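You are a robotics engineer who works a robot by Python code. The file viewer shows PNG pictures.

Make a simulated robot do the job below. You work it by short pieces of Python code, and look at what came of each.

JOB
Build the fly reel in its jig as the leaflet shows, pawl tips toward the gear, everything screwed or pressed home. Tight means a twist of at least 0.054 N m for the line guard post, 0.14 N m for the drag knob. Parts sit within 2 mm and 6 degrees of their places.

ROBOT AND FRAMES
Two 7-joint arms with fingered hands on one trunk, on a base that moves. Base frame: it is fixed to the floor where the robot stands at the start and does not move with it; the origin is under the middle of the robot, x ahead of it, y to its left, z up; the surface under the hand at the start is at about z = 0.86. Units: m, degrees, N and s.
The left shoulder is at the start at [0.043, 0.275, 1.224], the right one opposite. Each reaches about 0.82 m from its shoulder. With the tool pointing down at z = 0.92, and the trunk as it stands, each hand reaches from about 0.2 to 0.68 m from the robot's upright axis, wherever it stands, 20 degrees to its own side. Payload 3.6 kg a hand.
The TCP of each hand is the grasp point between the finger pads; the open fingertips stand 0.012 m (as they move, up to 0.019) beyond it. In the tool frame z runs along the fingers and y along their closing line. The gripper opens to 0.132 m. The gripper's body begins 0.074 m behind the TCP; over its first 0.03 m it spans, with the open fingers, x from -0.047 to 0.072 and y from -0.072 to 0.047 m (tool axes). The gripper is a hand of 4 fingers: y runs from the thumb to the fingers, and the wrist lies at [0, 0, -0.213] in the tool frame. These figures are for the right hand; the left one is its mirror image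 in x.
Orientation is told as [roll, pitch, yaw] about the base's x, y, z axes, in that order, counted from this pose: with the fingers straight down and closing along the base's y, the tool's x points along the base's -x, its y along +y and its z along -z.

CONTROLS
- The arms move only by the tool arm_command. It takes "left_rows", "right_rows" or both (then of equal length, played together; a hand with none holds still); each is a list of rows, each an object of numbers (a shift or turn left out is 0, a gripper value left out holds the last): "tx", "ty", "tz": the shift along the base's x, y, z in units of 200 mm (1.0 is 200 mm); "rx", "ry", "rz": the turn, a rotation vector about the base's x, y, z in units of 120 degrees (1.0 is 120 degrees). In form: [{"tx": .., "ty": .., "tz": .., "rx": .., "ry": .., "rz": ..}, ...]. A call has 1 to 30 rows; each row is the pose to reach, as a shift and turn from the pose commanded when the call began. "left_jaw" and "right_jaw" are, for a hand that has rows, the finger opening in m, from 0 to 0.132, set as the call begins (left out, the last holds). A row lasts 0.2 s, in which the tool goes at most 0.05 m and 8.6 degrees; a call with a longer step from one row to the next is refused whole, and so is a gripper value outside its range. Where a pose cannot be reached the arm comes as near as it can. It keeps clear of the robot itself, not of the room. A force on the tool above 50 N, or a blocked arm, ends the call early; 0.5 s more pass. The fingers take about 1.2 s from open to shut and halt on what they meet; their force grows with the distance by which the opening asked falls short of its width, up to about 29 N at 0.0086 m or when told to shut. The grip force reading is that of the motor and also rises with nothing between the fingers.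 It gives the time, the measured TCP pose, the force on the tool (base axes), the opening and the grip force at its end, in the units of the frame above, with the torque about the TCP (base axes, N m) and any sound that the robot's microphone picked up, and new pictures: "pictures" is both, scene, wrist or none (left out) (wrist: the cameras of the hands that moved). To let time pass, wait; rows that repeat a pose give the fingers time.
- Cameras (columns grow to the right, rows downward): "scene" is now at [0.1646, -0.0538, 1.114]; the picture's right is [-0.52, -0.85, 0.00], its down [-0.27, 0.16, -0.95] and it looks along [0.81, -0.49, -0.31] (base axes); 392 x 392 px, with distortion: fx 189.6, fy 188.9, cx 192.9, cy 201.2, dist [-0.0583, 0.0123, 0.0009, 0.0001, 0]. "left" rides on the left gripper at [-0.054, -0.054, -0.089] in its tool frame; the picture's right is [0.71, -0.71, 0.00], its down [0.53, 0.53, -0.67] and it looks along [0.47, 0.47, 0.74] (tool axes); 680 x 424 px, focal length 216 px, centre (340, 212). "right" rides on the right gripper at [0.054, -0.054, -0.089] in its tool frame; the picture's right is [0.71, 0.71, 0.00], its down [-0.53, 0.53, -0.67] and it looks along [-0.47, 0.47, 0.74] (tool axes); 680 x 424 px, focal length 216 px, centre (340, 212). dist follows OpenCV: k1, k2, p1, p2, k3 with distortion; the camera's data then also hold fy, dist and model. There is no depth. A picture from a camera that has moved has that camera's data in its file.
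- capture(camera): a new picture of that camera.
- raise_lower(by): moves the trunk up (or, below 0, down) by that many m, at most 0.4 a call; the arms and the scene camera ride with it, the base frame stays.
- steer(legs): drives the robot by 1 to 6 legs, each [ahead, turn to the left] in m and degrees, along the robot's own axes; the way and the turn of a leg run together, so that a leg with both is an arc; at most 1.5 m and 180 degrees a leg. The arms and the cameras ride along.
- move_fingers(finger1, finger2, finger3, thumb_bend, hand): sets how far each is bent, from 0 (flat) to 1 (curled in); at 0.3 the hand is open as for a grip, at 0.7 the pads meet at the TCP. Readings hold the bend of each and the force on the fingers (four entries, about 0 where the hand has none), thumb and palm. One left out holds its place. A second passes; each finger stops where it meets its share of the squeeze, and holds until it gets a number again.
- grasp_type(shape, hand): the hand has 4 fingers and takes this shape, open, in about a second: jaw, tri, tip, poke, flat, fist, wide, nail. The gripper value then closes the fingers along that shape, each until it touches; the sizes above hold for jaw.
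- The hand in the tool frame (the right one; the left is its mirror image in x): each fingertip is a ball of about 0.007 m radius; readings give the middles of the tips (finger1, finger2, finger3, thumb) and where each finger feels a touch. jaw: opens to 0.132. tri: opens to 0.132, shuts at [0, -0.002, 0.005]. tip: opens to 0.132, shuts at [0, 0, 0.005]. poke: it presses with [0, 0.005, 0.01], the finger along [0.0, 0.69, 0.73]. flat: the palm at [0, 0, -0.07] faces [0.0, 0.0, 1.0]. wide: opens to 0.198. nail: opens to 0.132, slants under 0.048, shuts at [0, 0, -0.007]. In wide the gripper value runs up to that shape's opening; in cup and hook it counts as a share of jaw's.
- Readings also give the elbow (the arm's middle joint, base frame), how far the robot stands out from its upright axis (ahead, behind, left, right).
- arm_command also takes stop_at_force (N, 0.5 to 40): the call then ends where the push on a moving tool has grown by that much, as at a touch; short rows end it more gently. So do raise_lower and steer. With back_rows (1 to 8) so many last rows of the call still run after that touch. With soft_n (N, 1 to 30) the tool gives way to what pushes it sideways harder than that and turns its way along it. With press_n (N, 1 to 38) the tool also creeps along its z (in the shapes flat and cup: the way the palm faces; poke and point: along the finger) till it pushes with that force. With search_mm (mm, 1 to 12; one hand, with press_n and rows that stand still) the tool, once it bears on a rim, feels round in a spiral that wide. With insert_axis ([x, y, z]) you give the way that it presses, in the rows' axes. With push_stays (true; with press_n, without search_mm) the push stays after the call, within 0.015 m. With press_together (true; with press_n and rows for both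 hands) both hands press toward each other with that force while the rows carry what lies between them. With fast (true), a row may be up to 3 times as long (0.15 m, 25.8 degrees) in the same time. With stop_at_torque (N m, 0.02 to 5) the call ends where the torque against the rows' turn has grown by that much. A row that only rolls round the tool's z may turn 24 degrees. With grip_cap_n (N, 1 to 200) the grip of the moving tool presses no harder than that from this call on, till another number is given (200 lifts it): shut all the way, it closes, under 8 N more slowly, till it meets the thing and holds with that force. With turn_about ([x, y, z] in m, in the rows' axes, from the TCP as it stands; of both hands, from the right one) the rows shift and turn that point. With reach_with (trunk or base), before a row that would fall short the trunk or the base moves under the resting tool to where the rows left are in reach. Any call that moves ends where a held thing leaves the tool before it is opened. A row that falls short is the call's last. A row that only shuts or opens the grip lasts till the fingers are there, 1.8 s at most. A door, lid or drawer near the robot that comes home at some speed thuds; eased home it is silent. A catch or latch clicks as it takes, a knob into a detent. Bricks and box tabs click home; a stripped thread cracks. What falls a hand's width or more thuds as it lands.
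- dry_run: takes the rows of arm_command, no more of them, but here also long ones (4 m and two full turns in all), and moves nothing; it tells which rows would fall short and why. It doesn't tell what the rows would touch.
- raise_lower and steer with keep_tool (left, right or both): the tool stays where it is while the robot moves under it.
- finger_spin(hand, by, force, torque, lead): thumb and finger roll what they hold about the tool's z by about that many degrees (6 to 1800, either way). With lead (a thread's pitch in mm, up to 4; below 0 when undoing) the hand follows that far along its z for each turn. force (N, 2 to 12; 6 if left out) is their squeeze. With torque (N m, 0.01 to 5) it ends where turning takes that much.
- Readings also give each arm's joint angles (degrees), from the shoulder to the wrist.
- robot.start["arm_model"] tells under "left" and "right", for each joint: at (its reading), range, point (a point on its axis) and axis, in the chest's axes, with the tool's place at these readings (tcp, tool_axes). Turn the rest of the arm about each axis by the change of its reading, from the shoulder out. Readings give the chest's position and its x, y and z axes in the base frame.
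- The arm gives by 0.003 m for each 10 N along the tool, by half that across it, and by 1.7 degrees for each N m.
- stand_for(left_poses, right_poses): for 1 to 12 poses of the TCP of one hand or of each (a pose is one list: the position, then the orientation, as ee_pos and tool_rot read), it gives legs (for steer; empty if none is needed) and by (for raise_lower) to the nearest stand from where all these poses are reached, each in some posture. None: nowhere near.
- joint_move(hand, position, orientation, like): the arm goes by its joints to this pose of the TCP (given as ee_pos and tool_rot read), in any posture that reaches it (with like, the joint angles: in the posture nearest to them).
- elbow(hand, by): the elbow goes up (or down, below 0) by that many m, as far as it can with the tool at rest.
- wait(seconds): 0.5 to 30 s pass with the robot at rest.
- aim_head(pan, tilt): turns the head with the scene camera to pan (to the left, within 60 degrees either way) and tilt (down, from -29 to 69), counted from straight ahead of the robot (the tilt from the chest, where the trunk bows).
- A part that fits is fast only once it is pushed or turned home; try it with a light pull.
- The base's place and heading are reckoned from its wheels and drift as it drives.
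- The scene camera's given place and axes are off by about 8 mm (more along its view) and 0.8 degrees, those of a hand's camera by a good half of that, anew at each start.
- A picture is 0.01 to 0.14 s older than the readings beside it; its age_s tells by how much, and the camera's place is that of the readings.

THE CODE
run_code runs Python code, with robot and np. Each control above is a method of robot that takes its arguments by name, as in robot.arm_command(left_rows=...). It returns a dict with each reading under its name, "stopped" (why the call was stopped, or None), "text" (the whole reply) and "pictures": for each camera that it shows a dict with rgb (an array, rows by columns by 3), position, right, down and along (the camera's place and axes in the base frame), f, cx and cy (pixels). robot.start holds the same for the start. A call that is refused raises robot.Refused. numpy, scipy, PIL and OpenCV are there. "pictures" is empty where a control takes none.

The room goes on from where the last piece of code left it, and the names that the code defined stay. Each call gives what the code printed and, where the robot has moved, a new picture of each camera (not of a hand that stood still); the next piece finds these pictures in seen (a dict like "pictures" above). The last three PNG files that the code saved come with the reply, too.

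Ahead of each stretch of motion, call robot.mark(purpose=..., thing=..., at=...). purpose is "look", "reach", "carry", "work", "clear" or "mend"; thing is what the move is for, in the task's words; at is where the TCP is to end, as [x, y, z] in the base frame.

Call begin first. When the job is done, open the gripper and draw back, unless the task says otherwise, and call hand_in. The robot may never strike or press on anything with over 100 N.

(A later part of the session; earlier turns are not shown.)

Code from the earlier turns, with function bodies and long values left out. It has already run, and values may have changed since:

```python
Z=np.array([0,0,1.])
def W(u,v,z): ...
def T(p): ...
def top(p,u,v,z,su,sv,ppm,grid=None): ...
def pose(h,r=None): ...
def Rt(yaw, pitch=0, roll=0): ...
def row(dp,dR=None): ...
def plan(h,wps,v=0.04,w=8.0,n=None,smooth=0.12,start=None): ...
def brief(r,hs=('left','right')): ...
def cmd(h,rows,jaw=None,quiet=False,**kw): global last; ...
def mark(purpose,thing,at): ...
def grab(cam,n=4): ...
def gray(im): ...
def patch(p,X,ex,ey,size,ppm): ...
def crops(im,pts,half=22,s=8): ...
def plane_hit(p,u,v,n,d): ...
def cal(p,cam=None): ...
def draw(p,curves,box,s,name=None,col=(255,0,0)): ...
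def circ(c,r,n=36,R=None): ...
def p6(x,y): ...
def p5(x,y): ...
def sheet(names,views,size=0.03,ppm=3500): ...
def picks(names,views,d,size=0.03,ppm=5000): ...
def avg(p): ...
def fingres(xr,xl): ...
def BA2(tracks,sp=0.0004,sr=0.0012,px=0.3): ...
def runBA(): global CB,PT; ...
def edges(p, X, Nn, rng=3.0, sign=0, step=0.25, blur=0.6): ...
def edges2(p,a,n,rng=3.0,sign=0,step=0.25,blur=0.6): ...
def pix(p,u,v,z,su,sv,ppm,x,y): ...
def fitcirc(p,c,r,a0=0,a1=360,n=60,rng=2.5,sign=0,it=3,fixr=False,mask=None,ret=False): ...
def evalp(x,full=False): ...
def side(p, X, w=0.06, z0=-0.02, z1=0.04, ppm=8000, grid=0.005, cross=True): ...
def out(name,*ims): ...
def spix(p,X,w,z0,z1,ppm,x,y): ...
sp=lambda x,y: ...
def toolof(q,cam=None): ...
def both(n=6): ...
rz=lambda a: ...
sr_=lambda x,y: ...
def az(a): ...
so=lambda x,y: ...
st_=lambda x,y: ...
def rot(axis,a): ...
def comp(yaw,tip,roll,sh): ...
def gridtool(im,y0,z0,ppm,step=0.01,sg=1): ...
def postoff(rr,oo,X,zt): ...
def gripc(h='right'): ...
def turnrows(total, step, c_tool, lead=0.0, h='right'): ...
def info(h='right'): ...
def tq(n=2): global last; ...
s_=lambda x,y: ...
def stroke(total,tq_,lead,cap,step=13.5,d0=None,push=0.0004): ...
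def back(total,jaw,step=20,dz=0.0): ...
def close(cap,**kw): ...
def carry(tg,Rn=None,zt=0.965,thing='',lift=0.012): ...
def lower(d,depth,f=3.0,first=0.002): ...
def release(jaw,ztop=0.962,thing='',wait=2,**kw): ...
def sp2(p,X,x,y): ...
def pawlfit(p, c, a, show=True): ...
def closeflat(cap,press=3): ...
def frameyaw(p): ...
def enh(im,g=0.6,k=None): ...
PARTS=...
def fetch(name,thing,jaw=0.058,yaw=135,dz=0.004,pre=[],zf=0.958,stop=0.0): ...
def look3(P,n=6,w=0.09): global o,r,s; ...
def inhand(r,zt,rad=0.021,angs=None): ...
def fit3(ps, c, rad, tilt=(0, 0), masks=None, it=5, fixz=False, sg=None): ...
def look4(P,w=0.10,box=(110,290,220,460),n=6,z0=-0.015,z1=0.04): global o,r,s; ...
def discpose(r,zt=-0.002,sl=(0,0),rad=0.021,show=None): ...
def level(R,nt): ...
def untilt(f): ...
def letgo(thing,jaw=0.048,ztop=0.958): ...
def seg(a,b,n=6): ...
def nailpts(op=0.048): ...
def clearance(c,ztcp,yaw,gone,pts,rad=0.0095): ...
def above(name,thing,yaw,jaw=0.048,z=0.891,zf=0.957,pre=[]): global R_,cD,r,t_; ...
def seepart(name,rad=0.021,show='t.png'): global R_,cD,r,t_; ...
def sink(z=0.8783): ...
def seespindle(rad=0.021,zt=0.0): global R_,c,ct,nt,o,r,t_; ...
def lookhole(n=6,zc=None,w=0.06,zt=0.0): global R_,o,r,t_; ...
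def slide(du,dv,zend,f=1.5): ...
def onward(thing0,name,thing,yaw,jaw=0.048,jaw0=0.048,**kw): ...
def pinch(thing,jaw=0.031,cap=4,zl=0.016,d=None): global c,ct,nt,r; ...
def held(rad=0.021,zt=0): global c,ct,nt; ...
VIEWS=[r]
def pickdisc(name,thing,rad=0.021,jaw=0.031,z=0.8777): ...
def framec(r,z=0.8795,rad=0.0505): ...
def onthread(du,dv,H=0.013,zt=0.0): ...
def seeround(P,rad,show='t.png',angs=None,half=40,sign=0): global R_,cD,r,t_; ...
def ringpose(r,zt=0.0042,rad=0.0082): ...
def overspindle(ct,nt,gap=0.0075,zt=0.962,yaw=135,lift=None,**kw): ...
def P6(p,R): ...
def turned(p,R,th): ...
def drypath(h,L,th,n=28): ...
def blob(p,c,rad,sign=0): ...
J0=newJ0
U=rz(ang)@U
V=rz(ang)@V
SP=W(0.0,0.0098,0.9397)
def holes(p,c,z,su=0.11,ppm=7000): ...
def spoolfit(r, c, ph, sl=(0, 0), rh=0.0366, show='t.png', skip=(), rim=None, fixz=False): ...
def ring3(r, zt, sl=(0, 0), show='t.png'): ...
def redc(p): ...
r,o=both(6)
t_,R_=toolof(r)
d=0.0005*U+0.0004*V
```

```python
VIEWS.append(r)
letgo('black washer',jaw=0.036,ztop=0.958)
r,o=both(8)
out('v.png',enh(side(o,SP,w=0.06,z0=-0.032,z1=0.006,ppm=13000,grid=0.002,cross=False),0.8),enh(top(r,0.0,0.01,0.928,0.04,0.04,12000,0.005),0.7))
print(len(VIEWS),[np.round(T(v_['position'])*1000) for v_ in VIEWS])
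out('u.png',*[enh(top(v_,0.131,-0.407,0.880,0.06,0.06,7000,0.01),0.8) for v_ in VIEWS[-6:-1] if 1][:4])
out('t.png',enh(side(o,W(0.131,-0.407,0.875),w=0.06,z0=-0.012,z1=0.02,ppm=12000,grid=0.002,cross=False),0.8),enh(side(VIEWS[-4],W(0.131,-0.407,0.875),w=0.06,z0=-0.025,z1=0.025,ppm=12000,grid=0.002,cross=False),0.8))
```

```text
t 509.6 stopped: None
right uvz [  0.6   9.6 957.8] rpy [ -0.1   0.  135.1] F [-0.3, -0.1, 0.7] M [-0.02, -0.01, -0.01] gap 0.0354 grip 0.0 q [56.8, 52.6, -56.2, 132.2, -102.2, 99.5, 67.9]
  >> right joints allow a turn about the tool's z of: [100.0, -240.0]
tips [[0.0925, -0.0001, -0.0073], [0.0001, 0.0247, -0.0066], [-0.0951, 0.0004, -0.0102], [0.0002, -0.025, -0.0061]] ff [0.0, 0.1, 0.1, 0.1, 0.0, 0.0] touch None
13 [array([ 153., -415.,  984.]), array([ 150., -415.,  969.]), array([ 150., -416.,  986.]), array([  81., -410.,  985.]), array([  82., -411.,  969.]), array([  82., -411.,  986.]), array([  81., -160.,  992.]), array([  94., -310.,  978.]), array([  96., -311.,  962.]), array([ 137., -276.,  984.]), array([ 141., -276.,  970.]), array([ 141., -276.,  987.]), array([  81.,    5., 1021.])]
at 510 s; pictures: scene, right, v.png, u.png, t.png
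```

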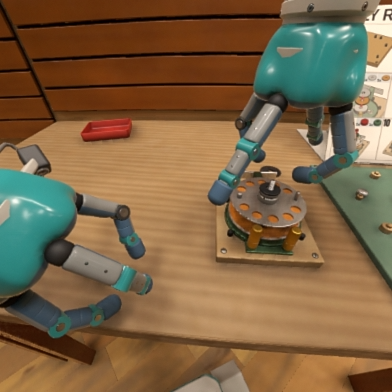

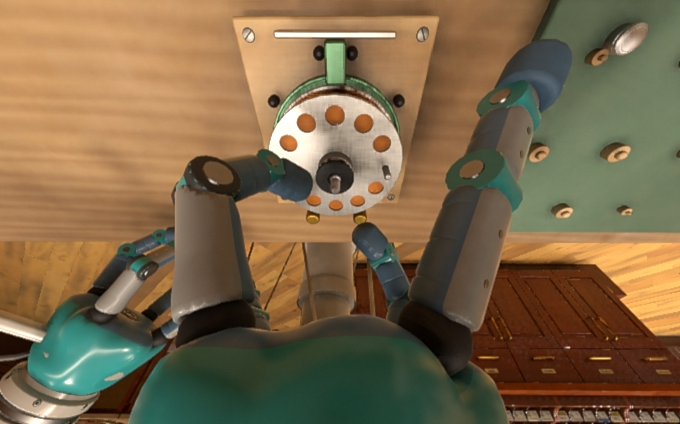

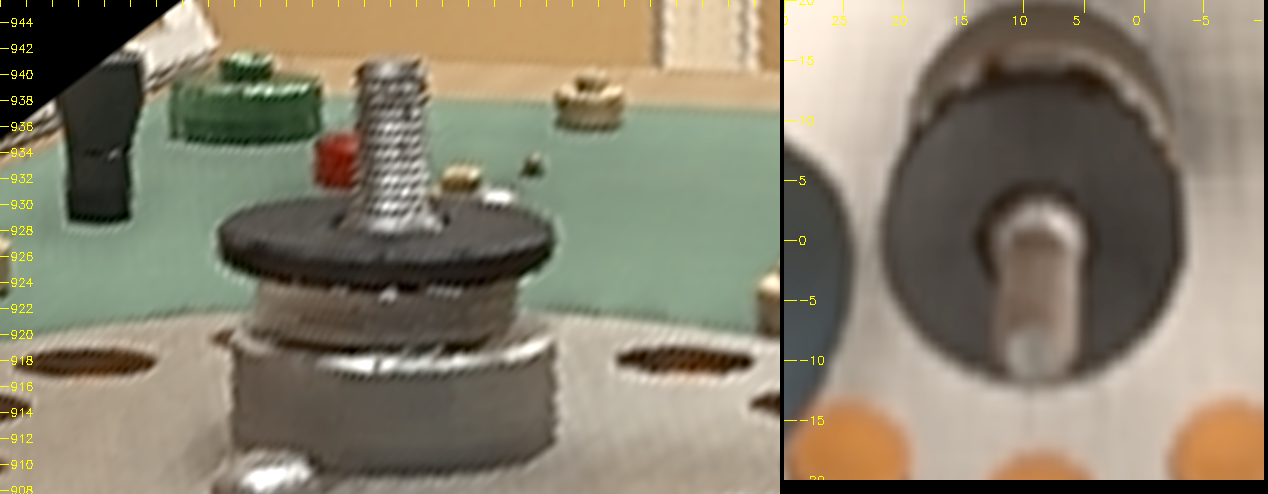

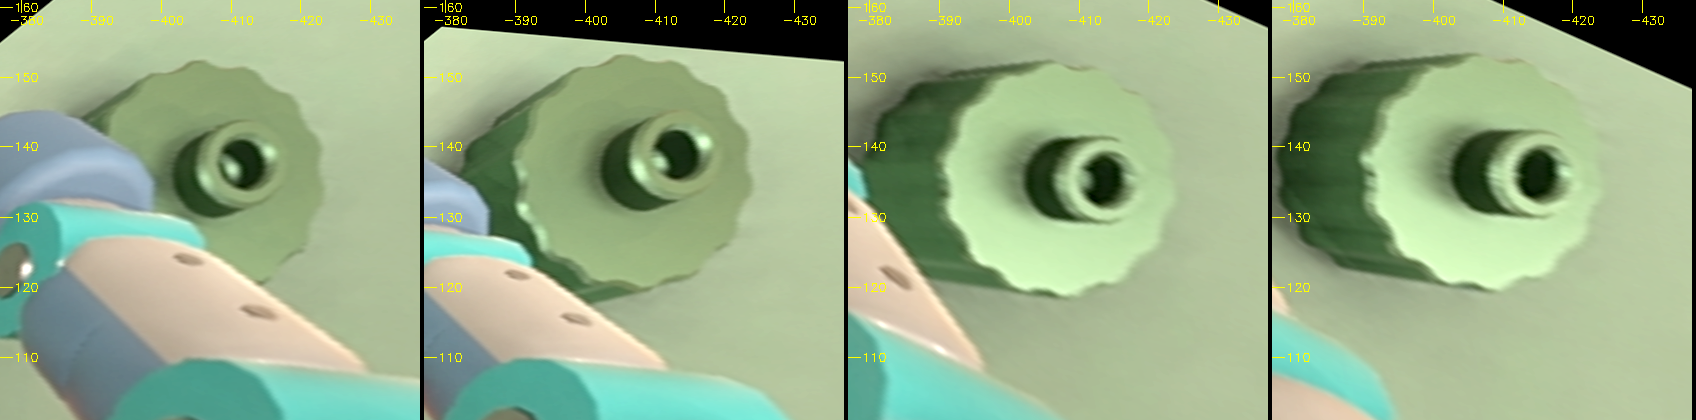

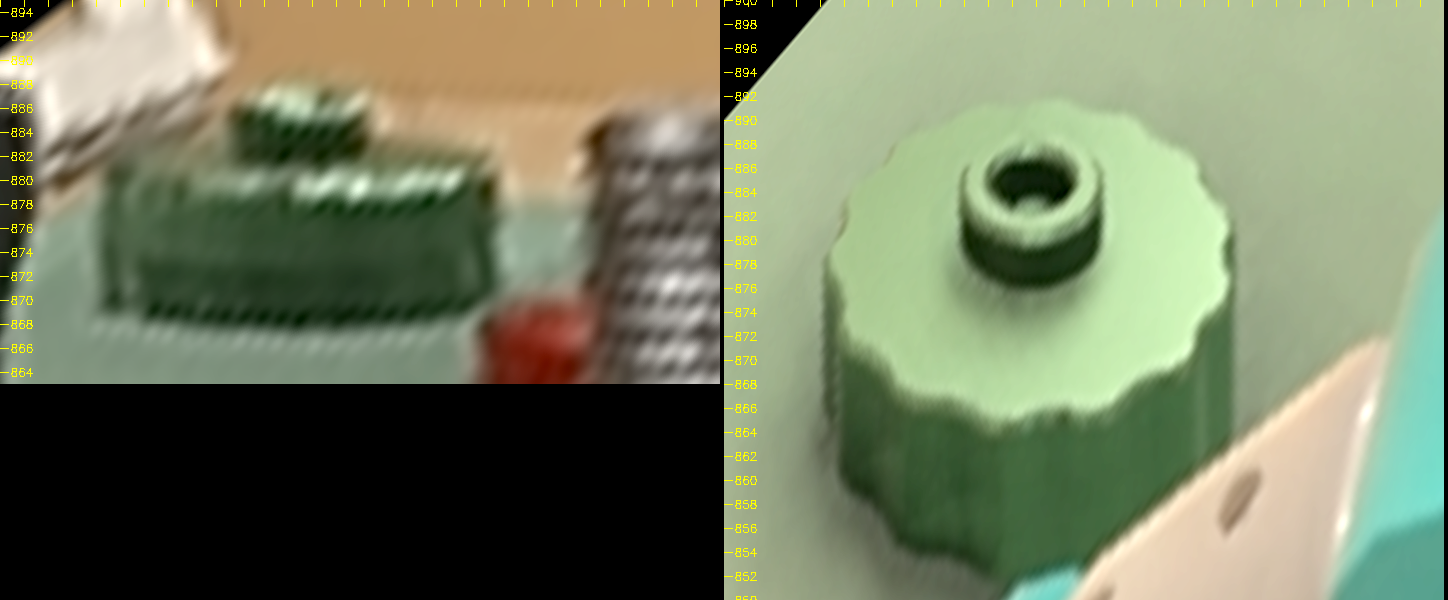

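```python
PARTS['knob']=(0.1355,-0.4072,0.880); P=W(*PARTS['knob'])
print(robot.dry_run(right_rows=plan('right',[(W(0.03,-0.1,0.96),None),(P+0.045*Z,Rt(225)),(P+0.003*Z,None)],v=0.03))['text'].split('\n')[0])
mark('reach','drag knob',P+0.0035*Z)
last=robot.grasp_type(shape='jaw',hand='right')
p0,Ra=pose('right'); tg=P+0.021*Z
rows=plan('right',[(W(0.03,-0.085,0.962),Rt(153),0.04),(P+0.05*Z+0.02*V,Rt(225)),(tg+0.012*Z,None,0.02),(tg,None,0.008)],v=0.045); rows.append(rows[-1])
cmd('right',rows,jaw=0.047); info()
seeround(P+0.0045*Z,0.0057,half=50); VIEWS.append(r)
out('u.png',enh(top(r,P[0]*0+0.1355,-0.4072,0.880,0.06,0.06,12000,0.005),0.8))
```

```text
every row is in reach
t 513.9 stopped: None
right uvz [ 134.7 -406.9  900.6] rpy [   0.1   -0.4 -135.1] F [-0.7, 0.6, -0.5] M [-0.04, -0.02, 0.02] gap 0.0466 grip 0.0 q [18.6, 113.1, -60.9, 103.3, -71.3, 46.2, -112.8]
  >> right joints allow a turn about the tool's z of: [280.0, -60.0]
tips [[0.0296, 0.0006, 0.0047], [0.0003, 0.0308, 0.0047], [-0.0296, 0.0005, 0.0045], [0.0, -0.0297, 0.0044]] ff [0.0, 0.0, 0.0, 0.1, 0.0, 0.0] touch None
part [ 135.017  -406.1832  884.5   ] r 3.74 res 0.06 tool [ 135.49   -408.2671  900.9666] d [ -0.473    2.0839 -16.4666]
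at 514 s; pictures: scene, right, t.png, u.png
```

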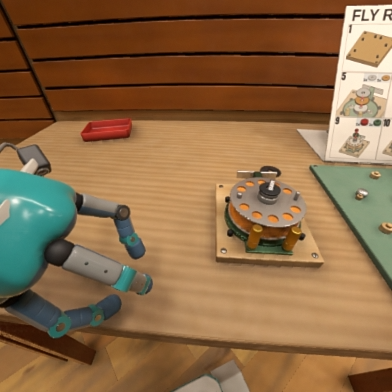

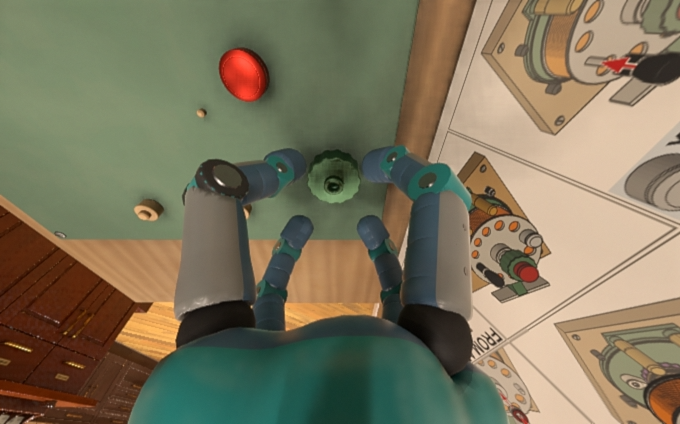

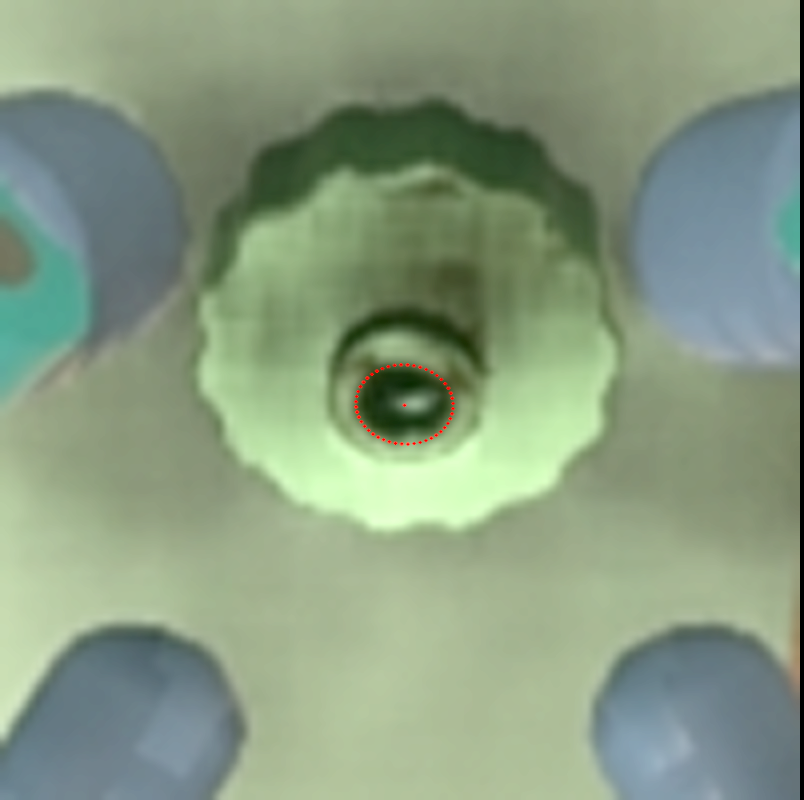

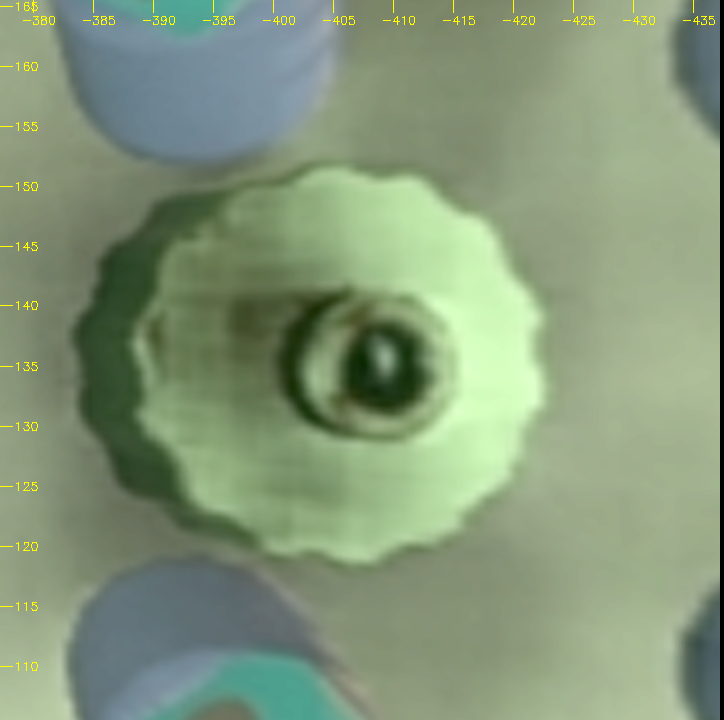

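```python
cD=W(0.1352,-0.4059,0.88); t_=(t_+pose('right')[0])/2
sink(0.8843)
cmd('right',[row(0*Z)]*2,jaw=0.024,grip_cap_n=8); info()
ff=np.array(last['right_finger forces'])[[0,1,2,4]]
if ff.min()<2: cmd('right',[row(0*Z)]*2); info(); ff=np.array(last['right_finger forces'])[[0,1,2,4]]
if ff.min()>=2:
    mark('carry','drag knob',[SP[0],SP[1],0.954])
    cmd('right',[row(z*Z) for z in (0.002,0.007,0.014,0.022)]); info()
r=cal(grab('right',8)); t_,R_=toolof(r); tt=T(t_); print(tt*1000)
out('u.png',enh(top(r,tt[0],tt[1],tt[2]-0.004,0.05,0.05,14000,0.005),0.8))
```

```text
t 515.1 stopped: None
right uvz [ 134.3 -406.2  884. ] rpy [   0.1   -0.4 -135.1] F [0.6, 1.2, -0.6] M [0.02, -0.01, 0.03] gap 0.0466 grip 0.2 q [18.0, 110.6, -61.1, 102.5, -73.8, 45.3, -111.1]
  >> right joints allow a turn about the tool's z of: [280.0, -60.0]
tips [[0.0296, 0.0006, 0.0047], [0.0003, 0.0308, 0.0047], [-0.0296, 0.0005, 0.0045], [0.0, -0.0297, 0.0044]] ff [0.0, 0.1, 0.0, 0.0, 0.0, 0.0] touch None
t 516.5 stopped: None
right uvz [ 134.1 -406.3  884.1] rpy [   0.1   -0.4 -135.1] F [0.0, -0.5, -0.4] M [-0.04, 0.01, 0.02] gap 0.0345 grip 8.5 q [18.0, 110.7, -61.1, 102.6, -73.8, 45.2, -111.0]
  >> right joints allow a turn about the tool's z of: [280.0, -60.0]
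tips [[0.0214, -0.0003, 0.0046], [0.0, 0.019, 0.0045], [-0.0212, -0.0004, 0.0051], [-0.0006, -0.0218, 0.0042]] ff [6.0, 5.8, 6.2, 0.0, 5.7, 0.0] touch [[0.0171, 0.0015, 0.0036], [-0.001, 0.0164, 0.004], [-0.0172, -0.0008, 0.0046], [0.0009, -0.0178, 0.0038]]
t 517.7 stopped: None
right uvz [ 135.6 -406.9  908.3] rpy [   0.1   -0.4 -135.1] F [1.5, -0.4, -0.7] M [-0.02, 0.01, -0.01] gap 0.0343 grip 7.9 q [18.7, 114.0, -60.3, 104.0, -70.8, 46.7, -112.6]
  >> right joints allow a turn about the tool's z of: [280.0, -60.0]
tips [[0.0214, -0.0003, 0.0046], [0.0, 0.019, 0.0045], [-0.0212, -0.0004, 0.0051], [-0.0006, -0.0218, 0.0042]] ff [6.0, 5.6, 6.2, 0.1, 5.8, 0.0] touch [[0.0169, 0.0006, 0.0036], [-0.0004, 0.0155, 0.0038], [-0.017, -0.0016, 0.0037], [0.0014, -0.0176, 0.0043]]
[ 135.5508 -407.1198  907.7172]
at 518 s; pictures: scene, right, u.png
```

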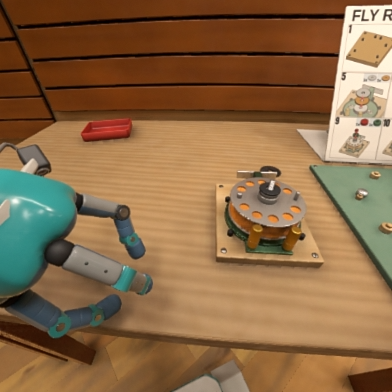

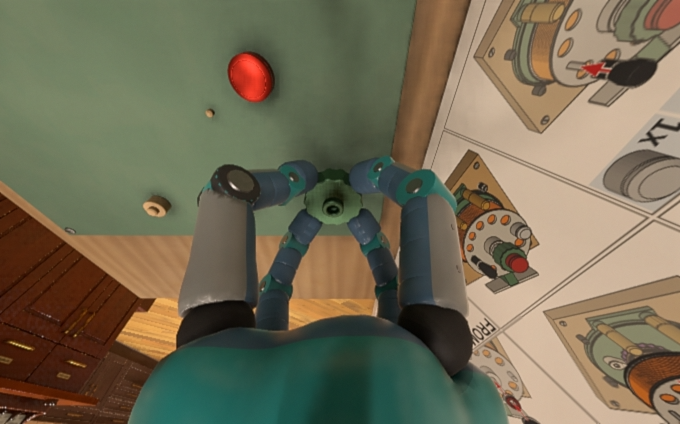

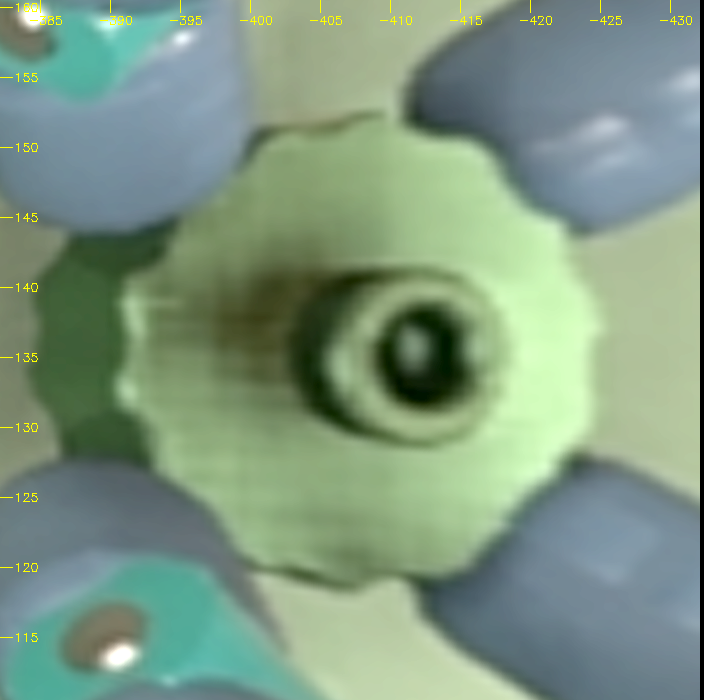

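```python
ctK=np.array([0.0001,-0.0007,0.0147]); Rn=Rt(315); tg=SP+0.004*Z-Rn@ctK
p0,Ra=pose('right'); dirn=(tg-p0)*[1,1,0]; dirn/=np.linalg.norm(dirn)
b=p0+0.015*dirn; b[2]=0.94; c_=tg-0.07*dirn; c_[2]=0.969; d_=tg.copy(); d_[2]=0.967
rows=plan('right',[(b,None,0.018),(c_,Rn),(d_,None,0.022),(tg,None,0.005)],v=0.04); rows+=[rows[-1]]
t=robot.dry_run(right_rows=rows)['text'].split('\n')[0]; print(t)
if t.startswith('every'):
    cmd('right',rows); info()
    r,o=both(6); t_,R_=toolof(r); print('tool',T(t_)*1000)
    out('t.png',enh(side(o,SP,w=0.06,z0=-0.022,z1=0.022,ppm=13000,grid=0.002),0.8),enh(side(r,SP,w=0.06,z0=-0.035,z1=0.03,ppm=10000,grid=0.002),0.7))
```

```text
every row is in reach
t 522.0 stopped: None
right uvz [  0.9  10.4 957.8] rpy [  0.1   0.3 -45. ] F [0.4, -0.3, 0.3] M [0.03, -0.01, 0.0] gap 0.0323 grip 8.3 q [58.3, 53.4, -57.6, 131.9, -101.2, 97.8, -112.0]
  >> right joints allow a turn about the tool's z of: [290.0, -60.0]
tips [[0.0213, -0.0004, 0.0054], [0.0, 0.019, 0.0045], [-0.0212, -0.0004, 0.0051], [0.0005, -0.0222, 0.0057]] ff [6.4, 5.6, 6.8, 0.0, 5.4, 0.0] touch [[0.018, 0.0014, 0.005], [-0.0007, 0.016, 0.0037], [-0.0168, -0.0013, 0.0038], [0.001, -0.0183, 0.0055]]
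tool [  0.9643  10.8703 958.1694]
at 522 s; pictures: scene, right, t.png
```

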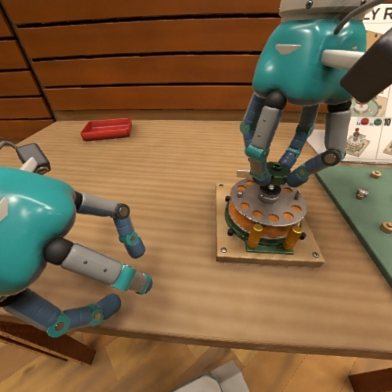

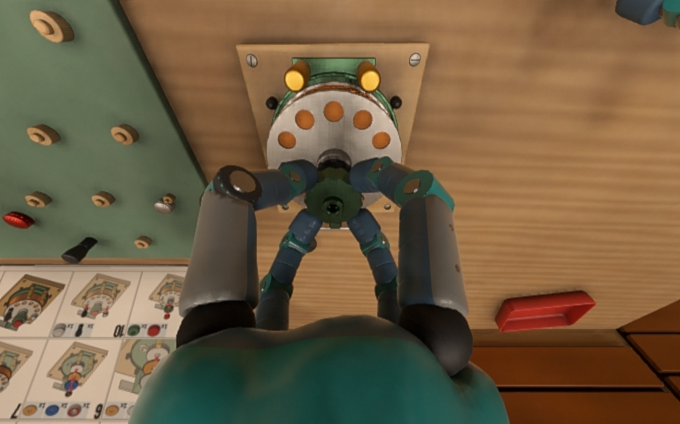

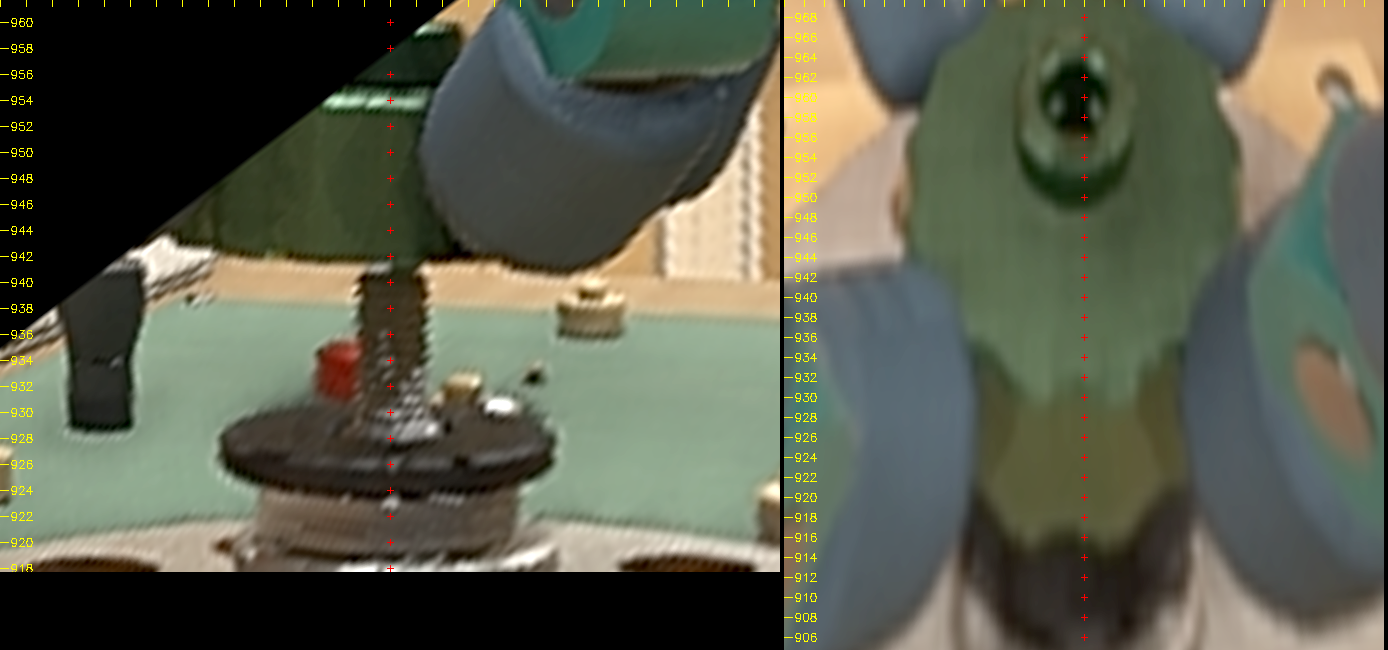

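```python
cS,*_=spoolfit(r,W(-0.0005,0.0095,0.912),270,rh=0.036,show=None,skip=(1,2,3,4,5),fixz=True)
cB,rb,e_=fitcirc(r,t_+R_@np.array([0,-0.0007,-0.0015]),0.0037,sign=0,rng=1.5); print('boss hole',T(cB)*1000,rb)
d=-0.0005*U+np.clip((cS-cB)@V,-0.001,0.001)*0.7*V; print(T(J0+d)*1000)
cmd('right',[row(d-z*Z) for z in (0.0005,0.002,0.0035,0.005,0.0065,0.008,0.0095,0.011,0.0125)],stop_at_force=2.5); info()
def lookknob(n=6):
    global r,o,t_,R_
    r,o=both(n); t_,R_=toolof(r); print('tool',T(t_)*1000)
    out('t.png',enh(side(o,SP,w=0.06,z0=-0.022,z1=0.022,ppm=13000,grid=0.002),0.8),enh(side(r,SP,w=0.06,z0=-0.035,z1=0.03,ppm=10000,grid=0.002),0.7))
lookknob()
```

```text
spool [ -0.5471  10.4749 912.007 ] tilt 1.26 high az 185 pin az 270.11 hole r 6.07 res 0.09 in tool [ 0.4591 -1.3569 46.1666] [-0.007  0.017 -1.   ]
boss hole [  0.1148  10.6593 959.6692] 0.003423962028310046
[-0.5    -0.1291  0.    ]
t 524.1 stopped: stopped in row 8 (right hand): the force on the tool changed by as much as was asked; the commanded pose now lies on the row's line, as far along as the tool got
right uvz [  0.6  10.7 946.3] rpy [  0.    0.3 -45. ] F [1.0, -2.4, 2.0] M [-0.02, 0.0, 0.0] gap 0.0322 grip 8.0 q [57.4, 53.1, -58.6, 131.7, -102.9, 97.1, -112.2]
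  >> right joints allow a turn about the tool's z of: [290.0, -60.0]
  >> stopped in row 8 (right hand): the force on the tool changed by as much as was asked; the commanded pose now lies on the row's line, as far along as the tool got
tips [[0.0213, -0.0004, 0.0054], [0.0, 0.019, 0.0045], [-0.0217, -0.0001, 0.0046], [0.0005, -0.0222, 0.0057]] ff [6.2, 5.5, 7.5, 0.0, 5.6, 0.0] touch [[0.0162, 0.0003, 0.0047], [-0.0018, 0.0158, 0.004], [-0.0178, -0.0009, 0.0047], [0.001, -0.0175, 0.0052]]
tool [  0.8974  10.2984 946.8497]
at 524 s; pictures: scene, right, t.png
```

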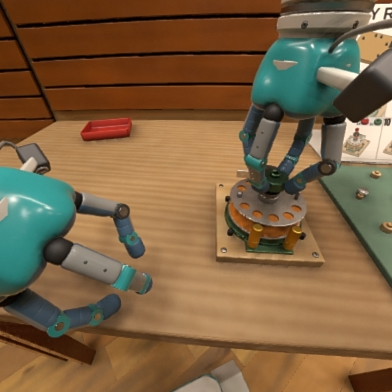

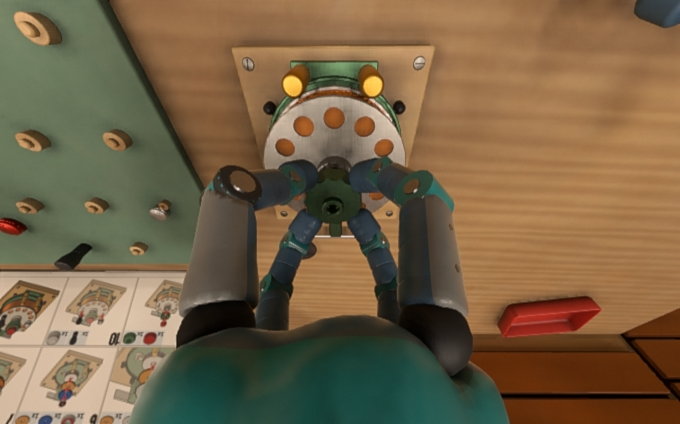

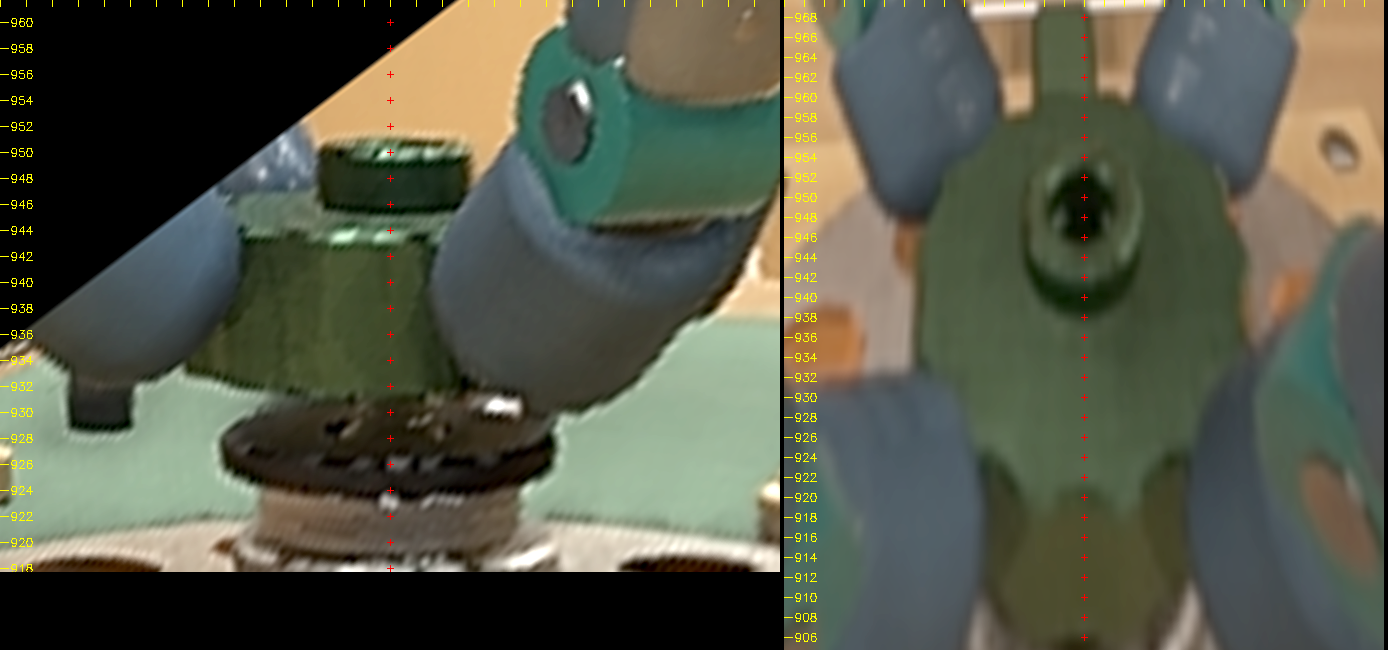

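```python
print(pose('right'))
```

```text
(array([ 0.4871, -0.3701,  0.9463]), array([[-0.454 ,  0.891 , -0.0024],
       [ 0.891 ,  0.454 ,  0.0047],
       [ 0.0052, -0.    , -1.    ]]))
at 524 s; pictures: none, as the robot has not moved
```

```python
brief(last,('right',)); info(); lookknob()
```

```text
t 524.1 stopped: stopped in row 8 (right hand): the force on the tool changed by as much as was asked; the commanded pose now lies on the row's line, as far along as the tool got
right uvz [  0.6  10.7 946.3] rpy [  0.    0.3 -45. ] F [1.0, -2.4, 2.0] M [-0.02, 0.0, 0.0] gap 0.0322 grip 8.0 q [57.4, 53.1, -58.6, 131.7, -102.9, 97.1, -112.2]
  >> right joints allow a turn about the tool's z of: [290.0, -60.0]
  >> stopped in row 8 (right hand): the force on the tool changed by as much as was asked; the commanded pose now lies on the row's line, as far along as the tool got
tips [[0.0213, -0.0004, 0.0054], [0.0, 0.019, 0.0045], [-0.0217, -0.0001, 0.0046], [0.0005, -0.0222, 0.0057]] ff [6.2, 5.5, 7.5, 0.0, 5.6, 0.0] touch [[0.0162, 0.0003, 0.0047], [-0.0018, 0.0158, 0.004], [-0.0178, -0.0009, 0.0047], [0.001, -0.0175, 0.0052]]
tool [  0.8974  10.2984 946.8497]
at 524 s; pictures: t.png
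```

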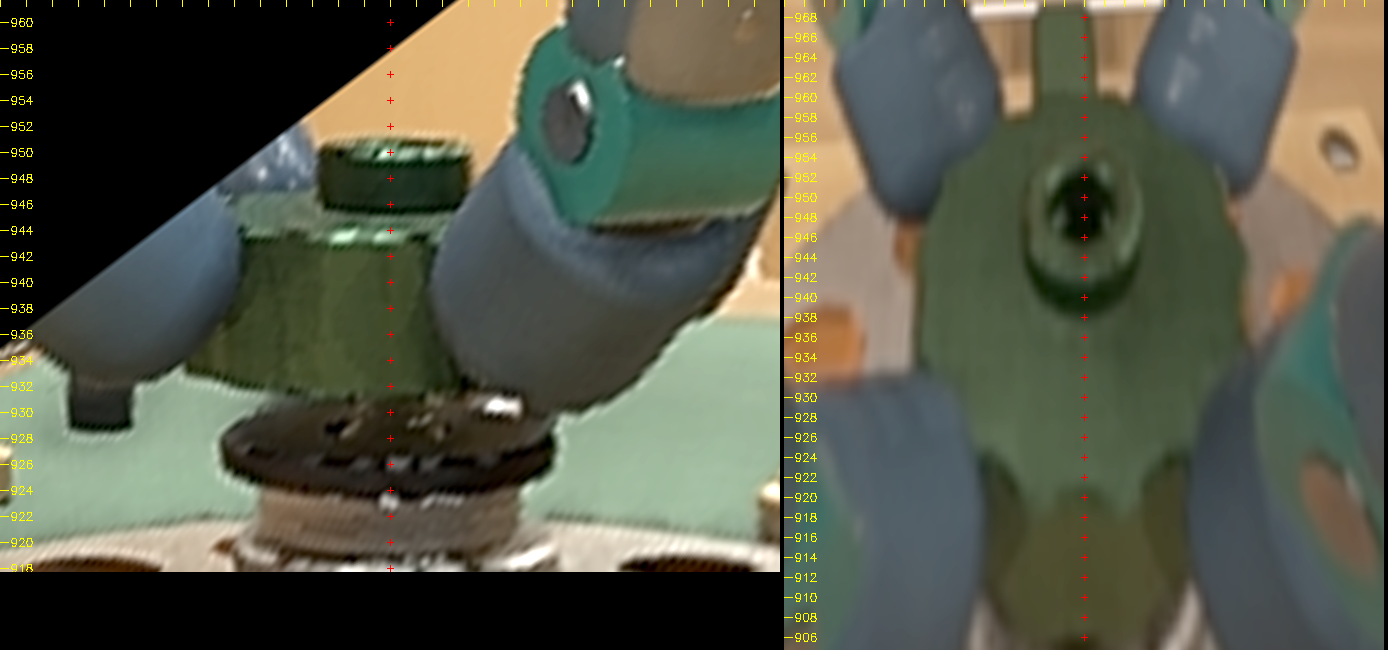

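```python
mark('work','drag knob',pose('right')[0]-Z*0.0008)
rows=turnrows(280,20,np.array([0.0001,-0.0007,0]),0.001)
try:
    cmd('right',rows,stop_at_torque=0.1)
except robot.Refused as e:
    print('ref',e)
    rows=turnrows(280,13.5,np.array([0.0001,-0.0007,0]),0.001)
    cmd('right',rows,stop_at_torque=0.1)
info(); lookknob()
```

```text
t 527.4 stopped: None
right uvz [ -0.1  10.4 947. ] rpy [-0.1  0.5 34.9] F [0.3, -1.3, -1.5] M [0.0, -0.03, 0.03] gap 0.0323 grip 8.1 q [52.1, 49.6, -52.9, 131.2, -105.2, 103.0, 166.3]
  >> right joints allow a turn about the tool's z of: [10.0, -340.0]
tips [[0.0215, 0.0002, 0.0041], [0.0, 0.019, 0.0045], [-0.0212, -0.0001, 0.004], [0.0005, -0.0222, 0.0057]] ff [6.4, 5.2, 7.7, 0.1, 6.1, 0.0] touch [[0.0179, 0.0013, 0.0037], [-0.0011, 0.0165, 0.0038], [-0.0182, -0.0007, 0.0038], [0.0017, -0.0179, 0.0046]]
tool [ -0.3652  10.1679 947.1016]
at 527 s; pictures: scene, right, t.png
```

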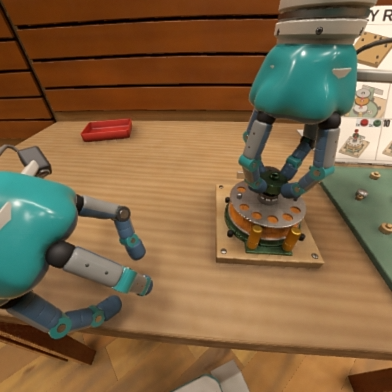

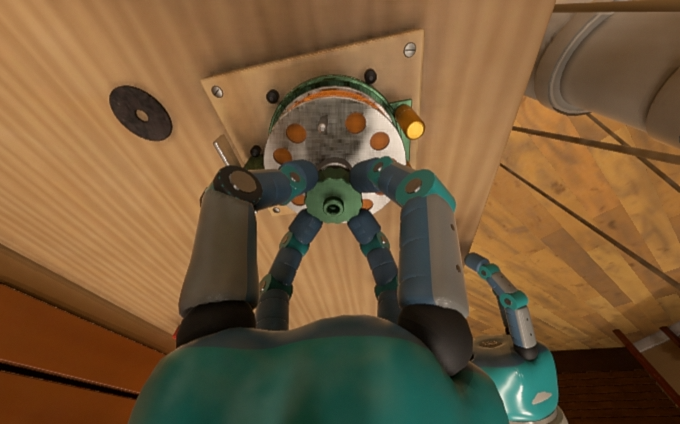

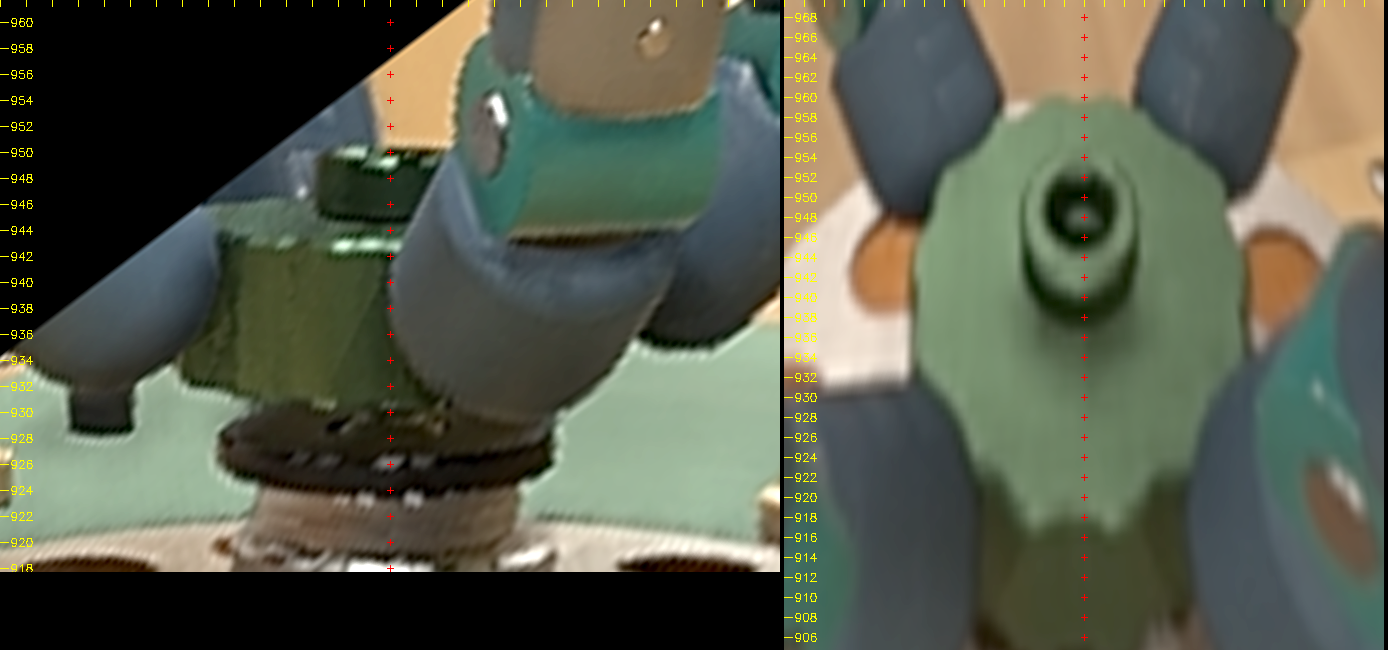

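```python
def kback(total,jaw=0.041,to=None,step=22):
    p,R=pose('right'); d=np.zeros(3) if to is None else to-p
    n=int(np.ceil(total/step))
    rows=[row(d*0.3),row(d)]+[row(d,rz(total*i/n)) for i in range(1,n+1)]
    cmd('right',rows,jaw=jaw,stop_at_torque=0.1)
def kstroke(total,tq_=0.1,cap=6,step=20,push=0.0005,lead=0.001,d0=None):
    cmd('right',[row(0*Z if d0 is None else d0)],jaw=0.024,grip_cap_n=cap,quiet=True); info()
    print('F',last['right_contact_force'],'uvz',T(pose('right')[0])*1000)
    rows=turnrows(total,step,np.array([0.0001,-0.0007,0]),lead)
    for r_ in rows: r_['tz']-=push/.2
    cmd('right',rows,stop_at_torque=tq_); info()
mark('work','drag knob',W(0.0004,0.0102,0.9455))
kback(330,to=W(0.0002,0.0102,0.9458))
lookknob()
```

```text
t 531.9 stopped: None
right uvz [ -0.4  12.1 945.8] rpy [-0.2  0.5  5. ] F [0.8, 0.6, -0.4] M [0.0, -0.01, -0.03] gap 0.041 grip 0.0 q [70.7, 57.7, -75.4, 131.6, -99.6, 83.8, -159.7]
  >> right joints allow a turn about the tool's z of: [340.0, -10.0]
tool [ -0.0791  11.0484 945.6728]
at 532 s; pictures: scene, right, t.png
```

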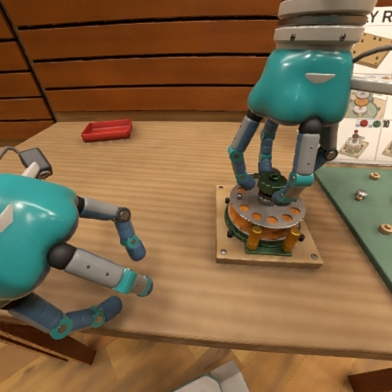

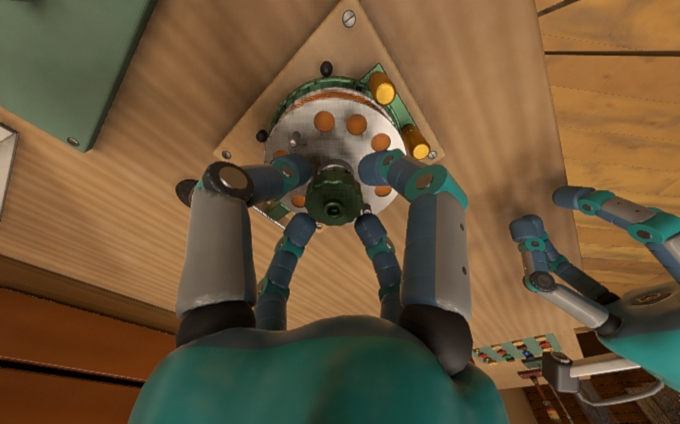

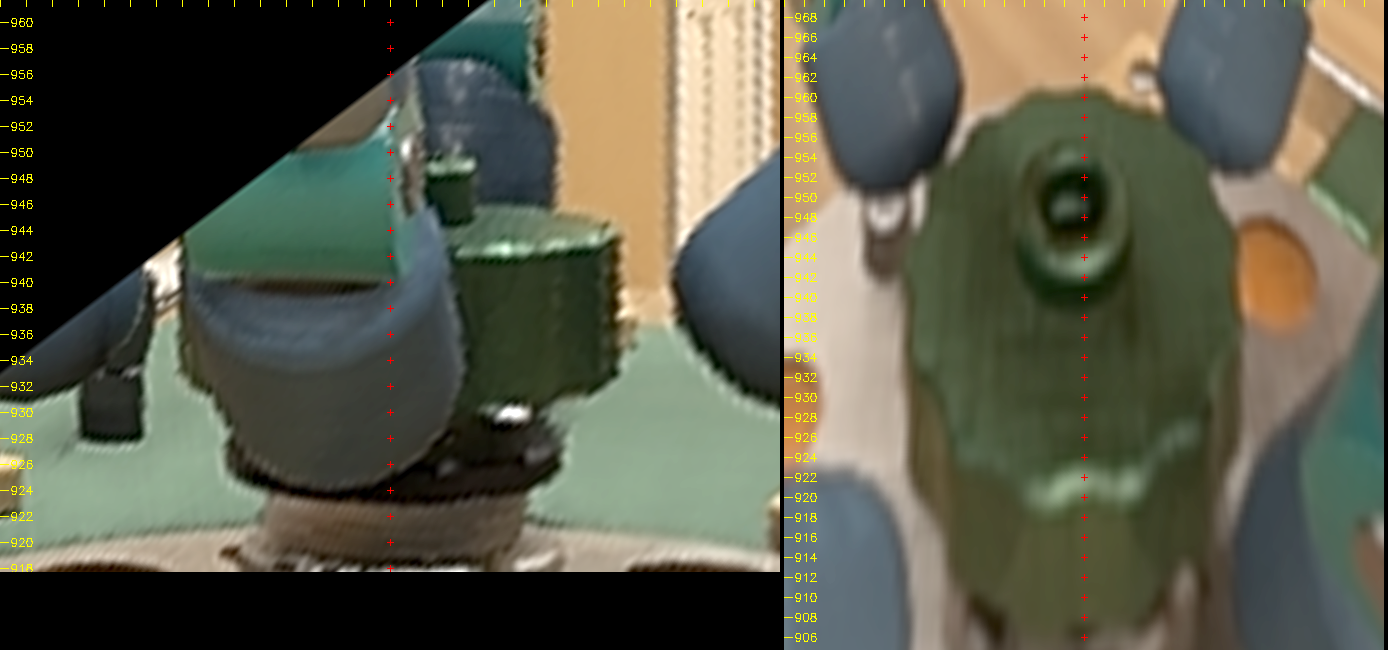

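```python
dW=lambda du,dv,dz: W(du,dv,dz)-W(0,0,0)
mark('work','drag knob',W(0.0004,0.0102,0.9445))
kstroke(330,d0=dW(0.0002,-0.001,0))
lookknob()
```

```text
tips [[0.023, 0.0, 0.0053], [-0.0004, 0.0228, 0.0067], [-0.0219, 0.0007, 0.0054], [0.0003, -0.0215, 0.0068]] ff [0.6, 1.1, 0.9, 0.1, 1.7, 0.1] touch [[0.0169, -0.0009, 0.0049], [-0.0001, 0.0174, 0.0064], [-0.0154, 0.0011, 0.0063], [-0.0011, -0.0159, 0.006]]
F [-0.2, 0.7, 1.2] uvz [  0.4637   9.3692 945.1   ]
t 536.4 stopped: None
right uvz [  0.6   9.9 944.5] rpy [-0.   0.5 35.1] F [2.7, -1.1, 0.3] M [0.01, -0.01, 0.04] gap 0.0301 grip 5.8 q [52.8, 50.3, -53.4, 131.5, -104.7, 102.4, 166.6]
  >> right joints allow a turn about the tool's z of: [10.0, -340.0]
tips [[0.021, -0.0004, 0.005], [-0.0004, 0.0207, 0.0047], [-0.0209, -0.0006, 0.0056], [-0.0004, -0.0215, 0.0051]] ff [3.8, 5.0, 5.6, 0.1, 5.5, 0.0] touch [[0.0172, 0.0003, 0.0044], [0.0003, 0.016, 0.0044], [-0.0162, 0.0002, 0.0052], [-0.0012, -0.0173, 0.0057]]
tool [  0.6489   9.5863 944.5599]
at 536 s; pictures: scene, right, t.png
```

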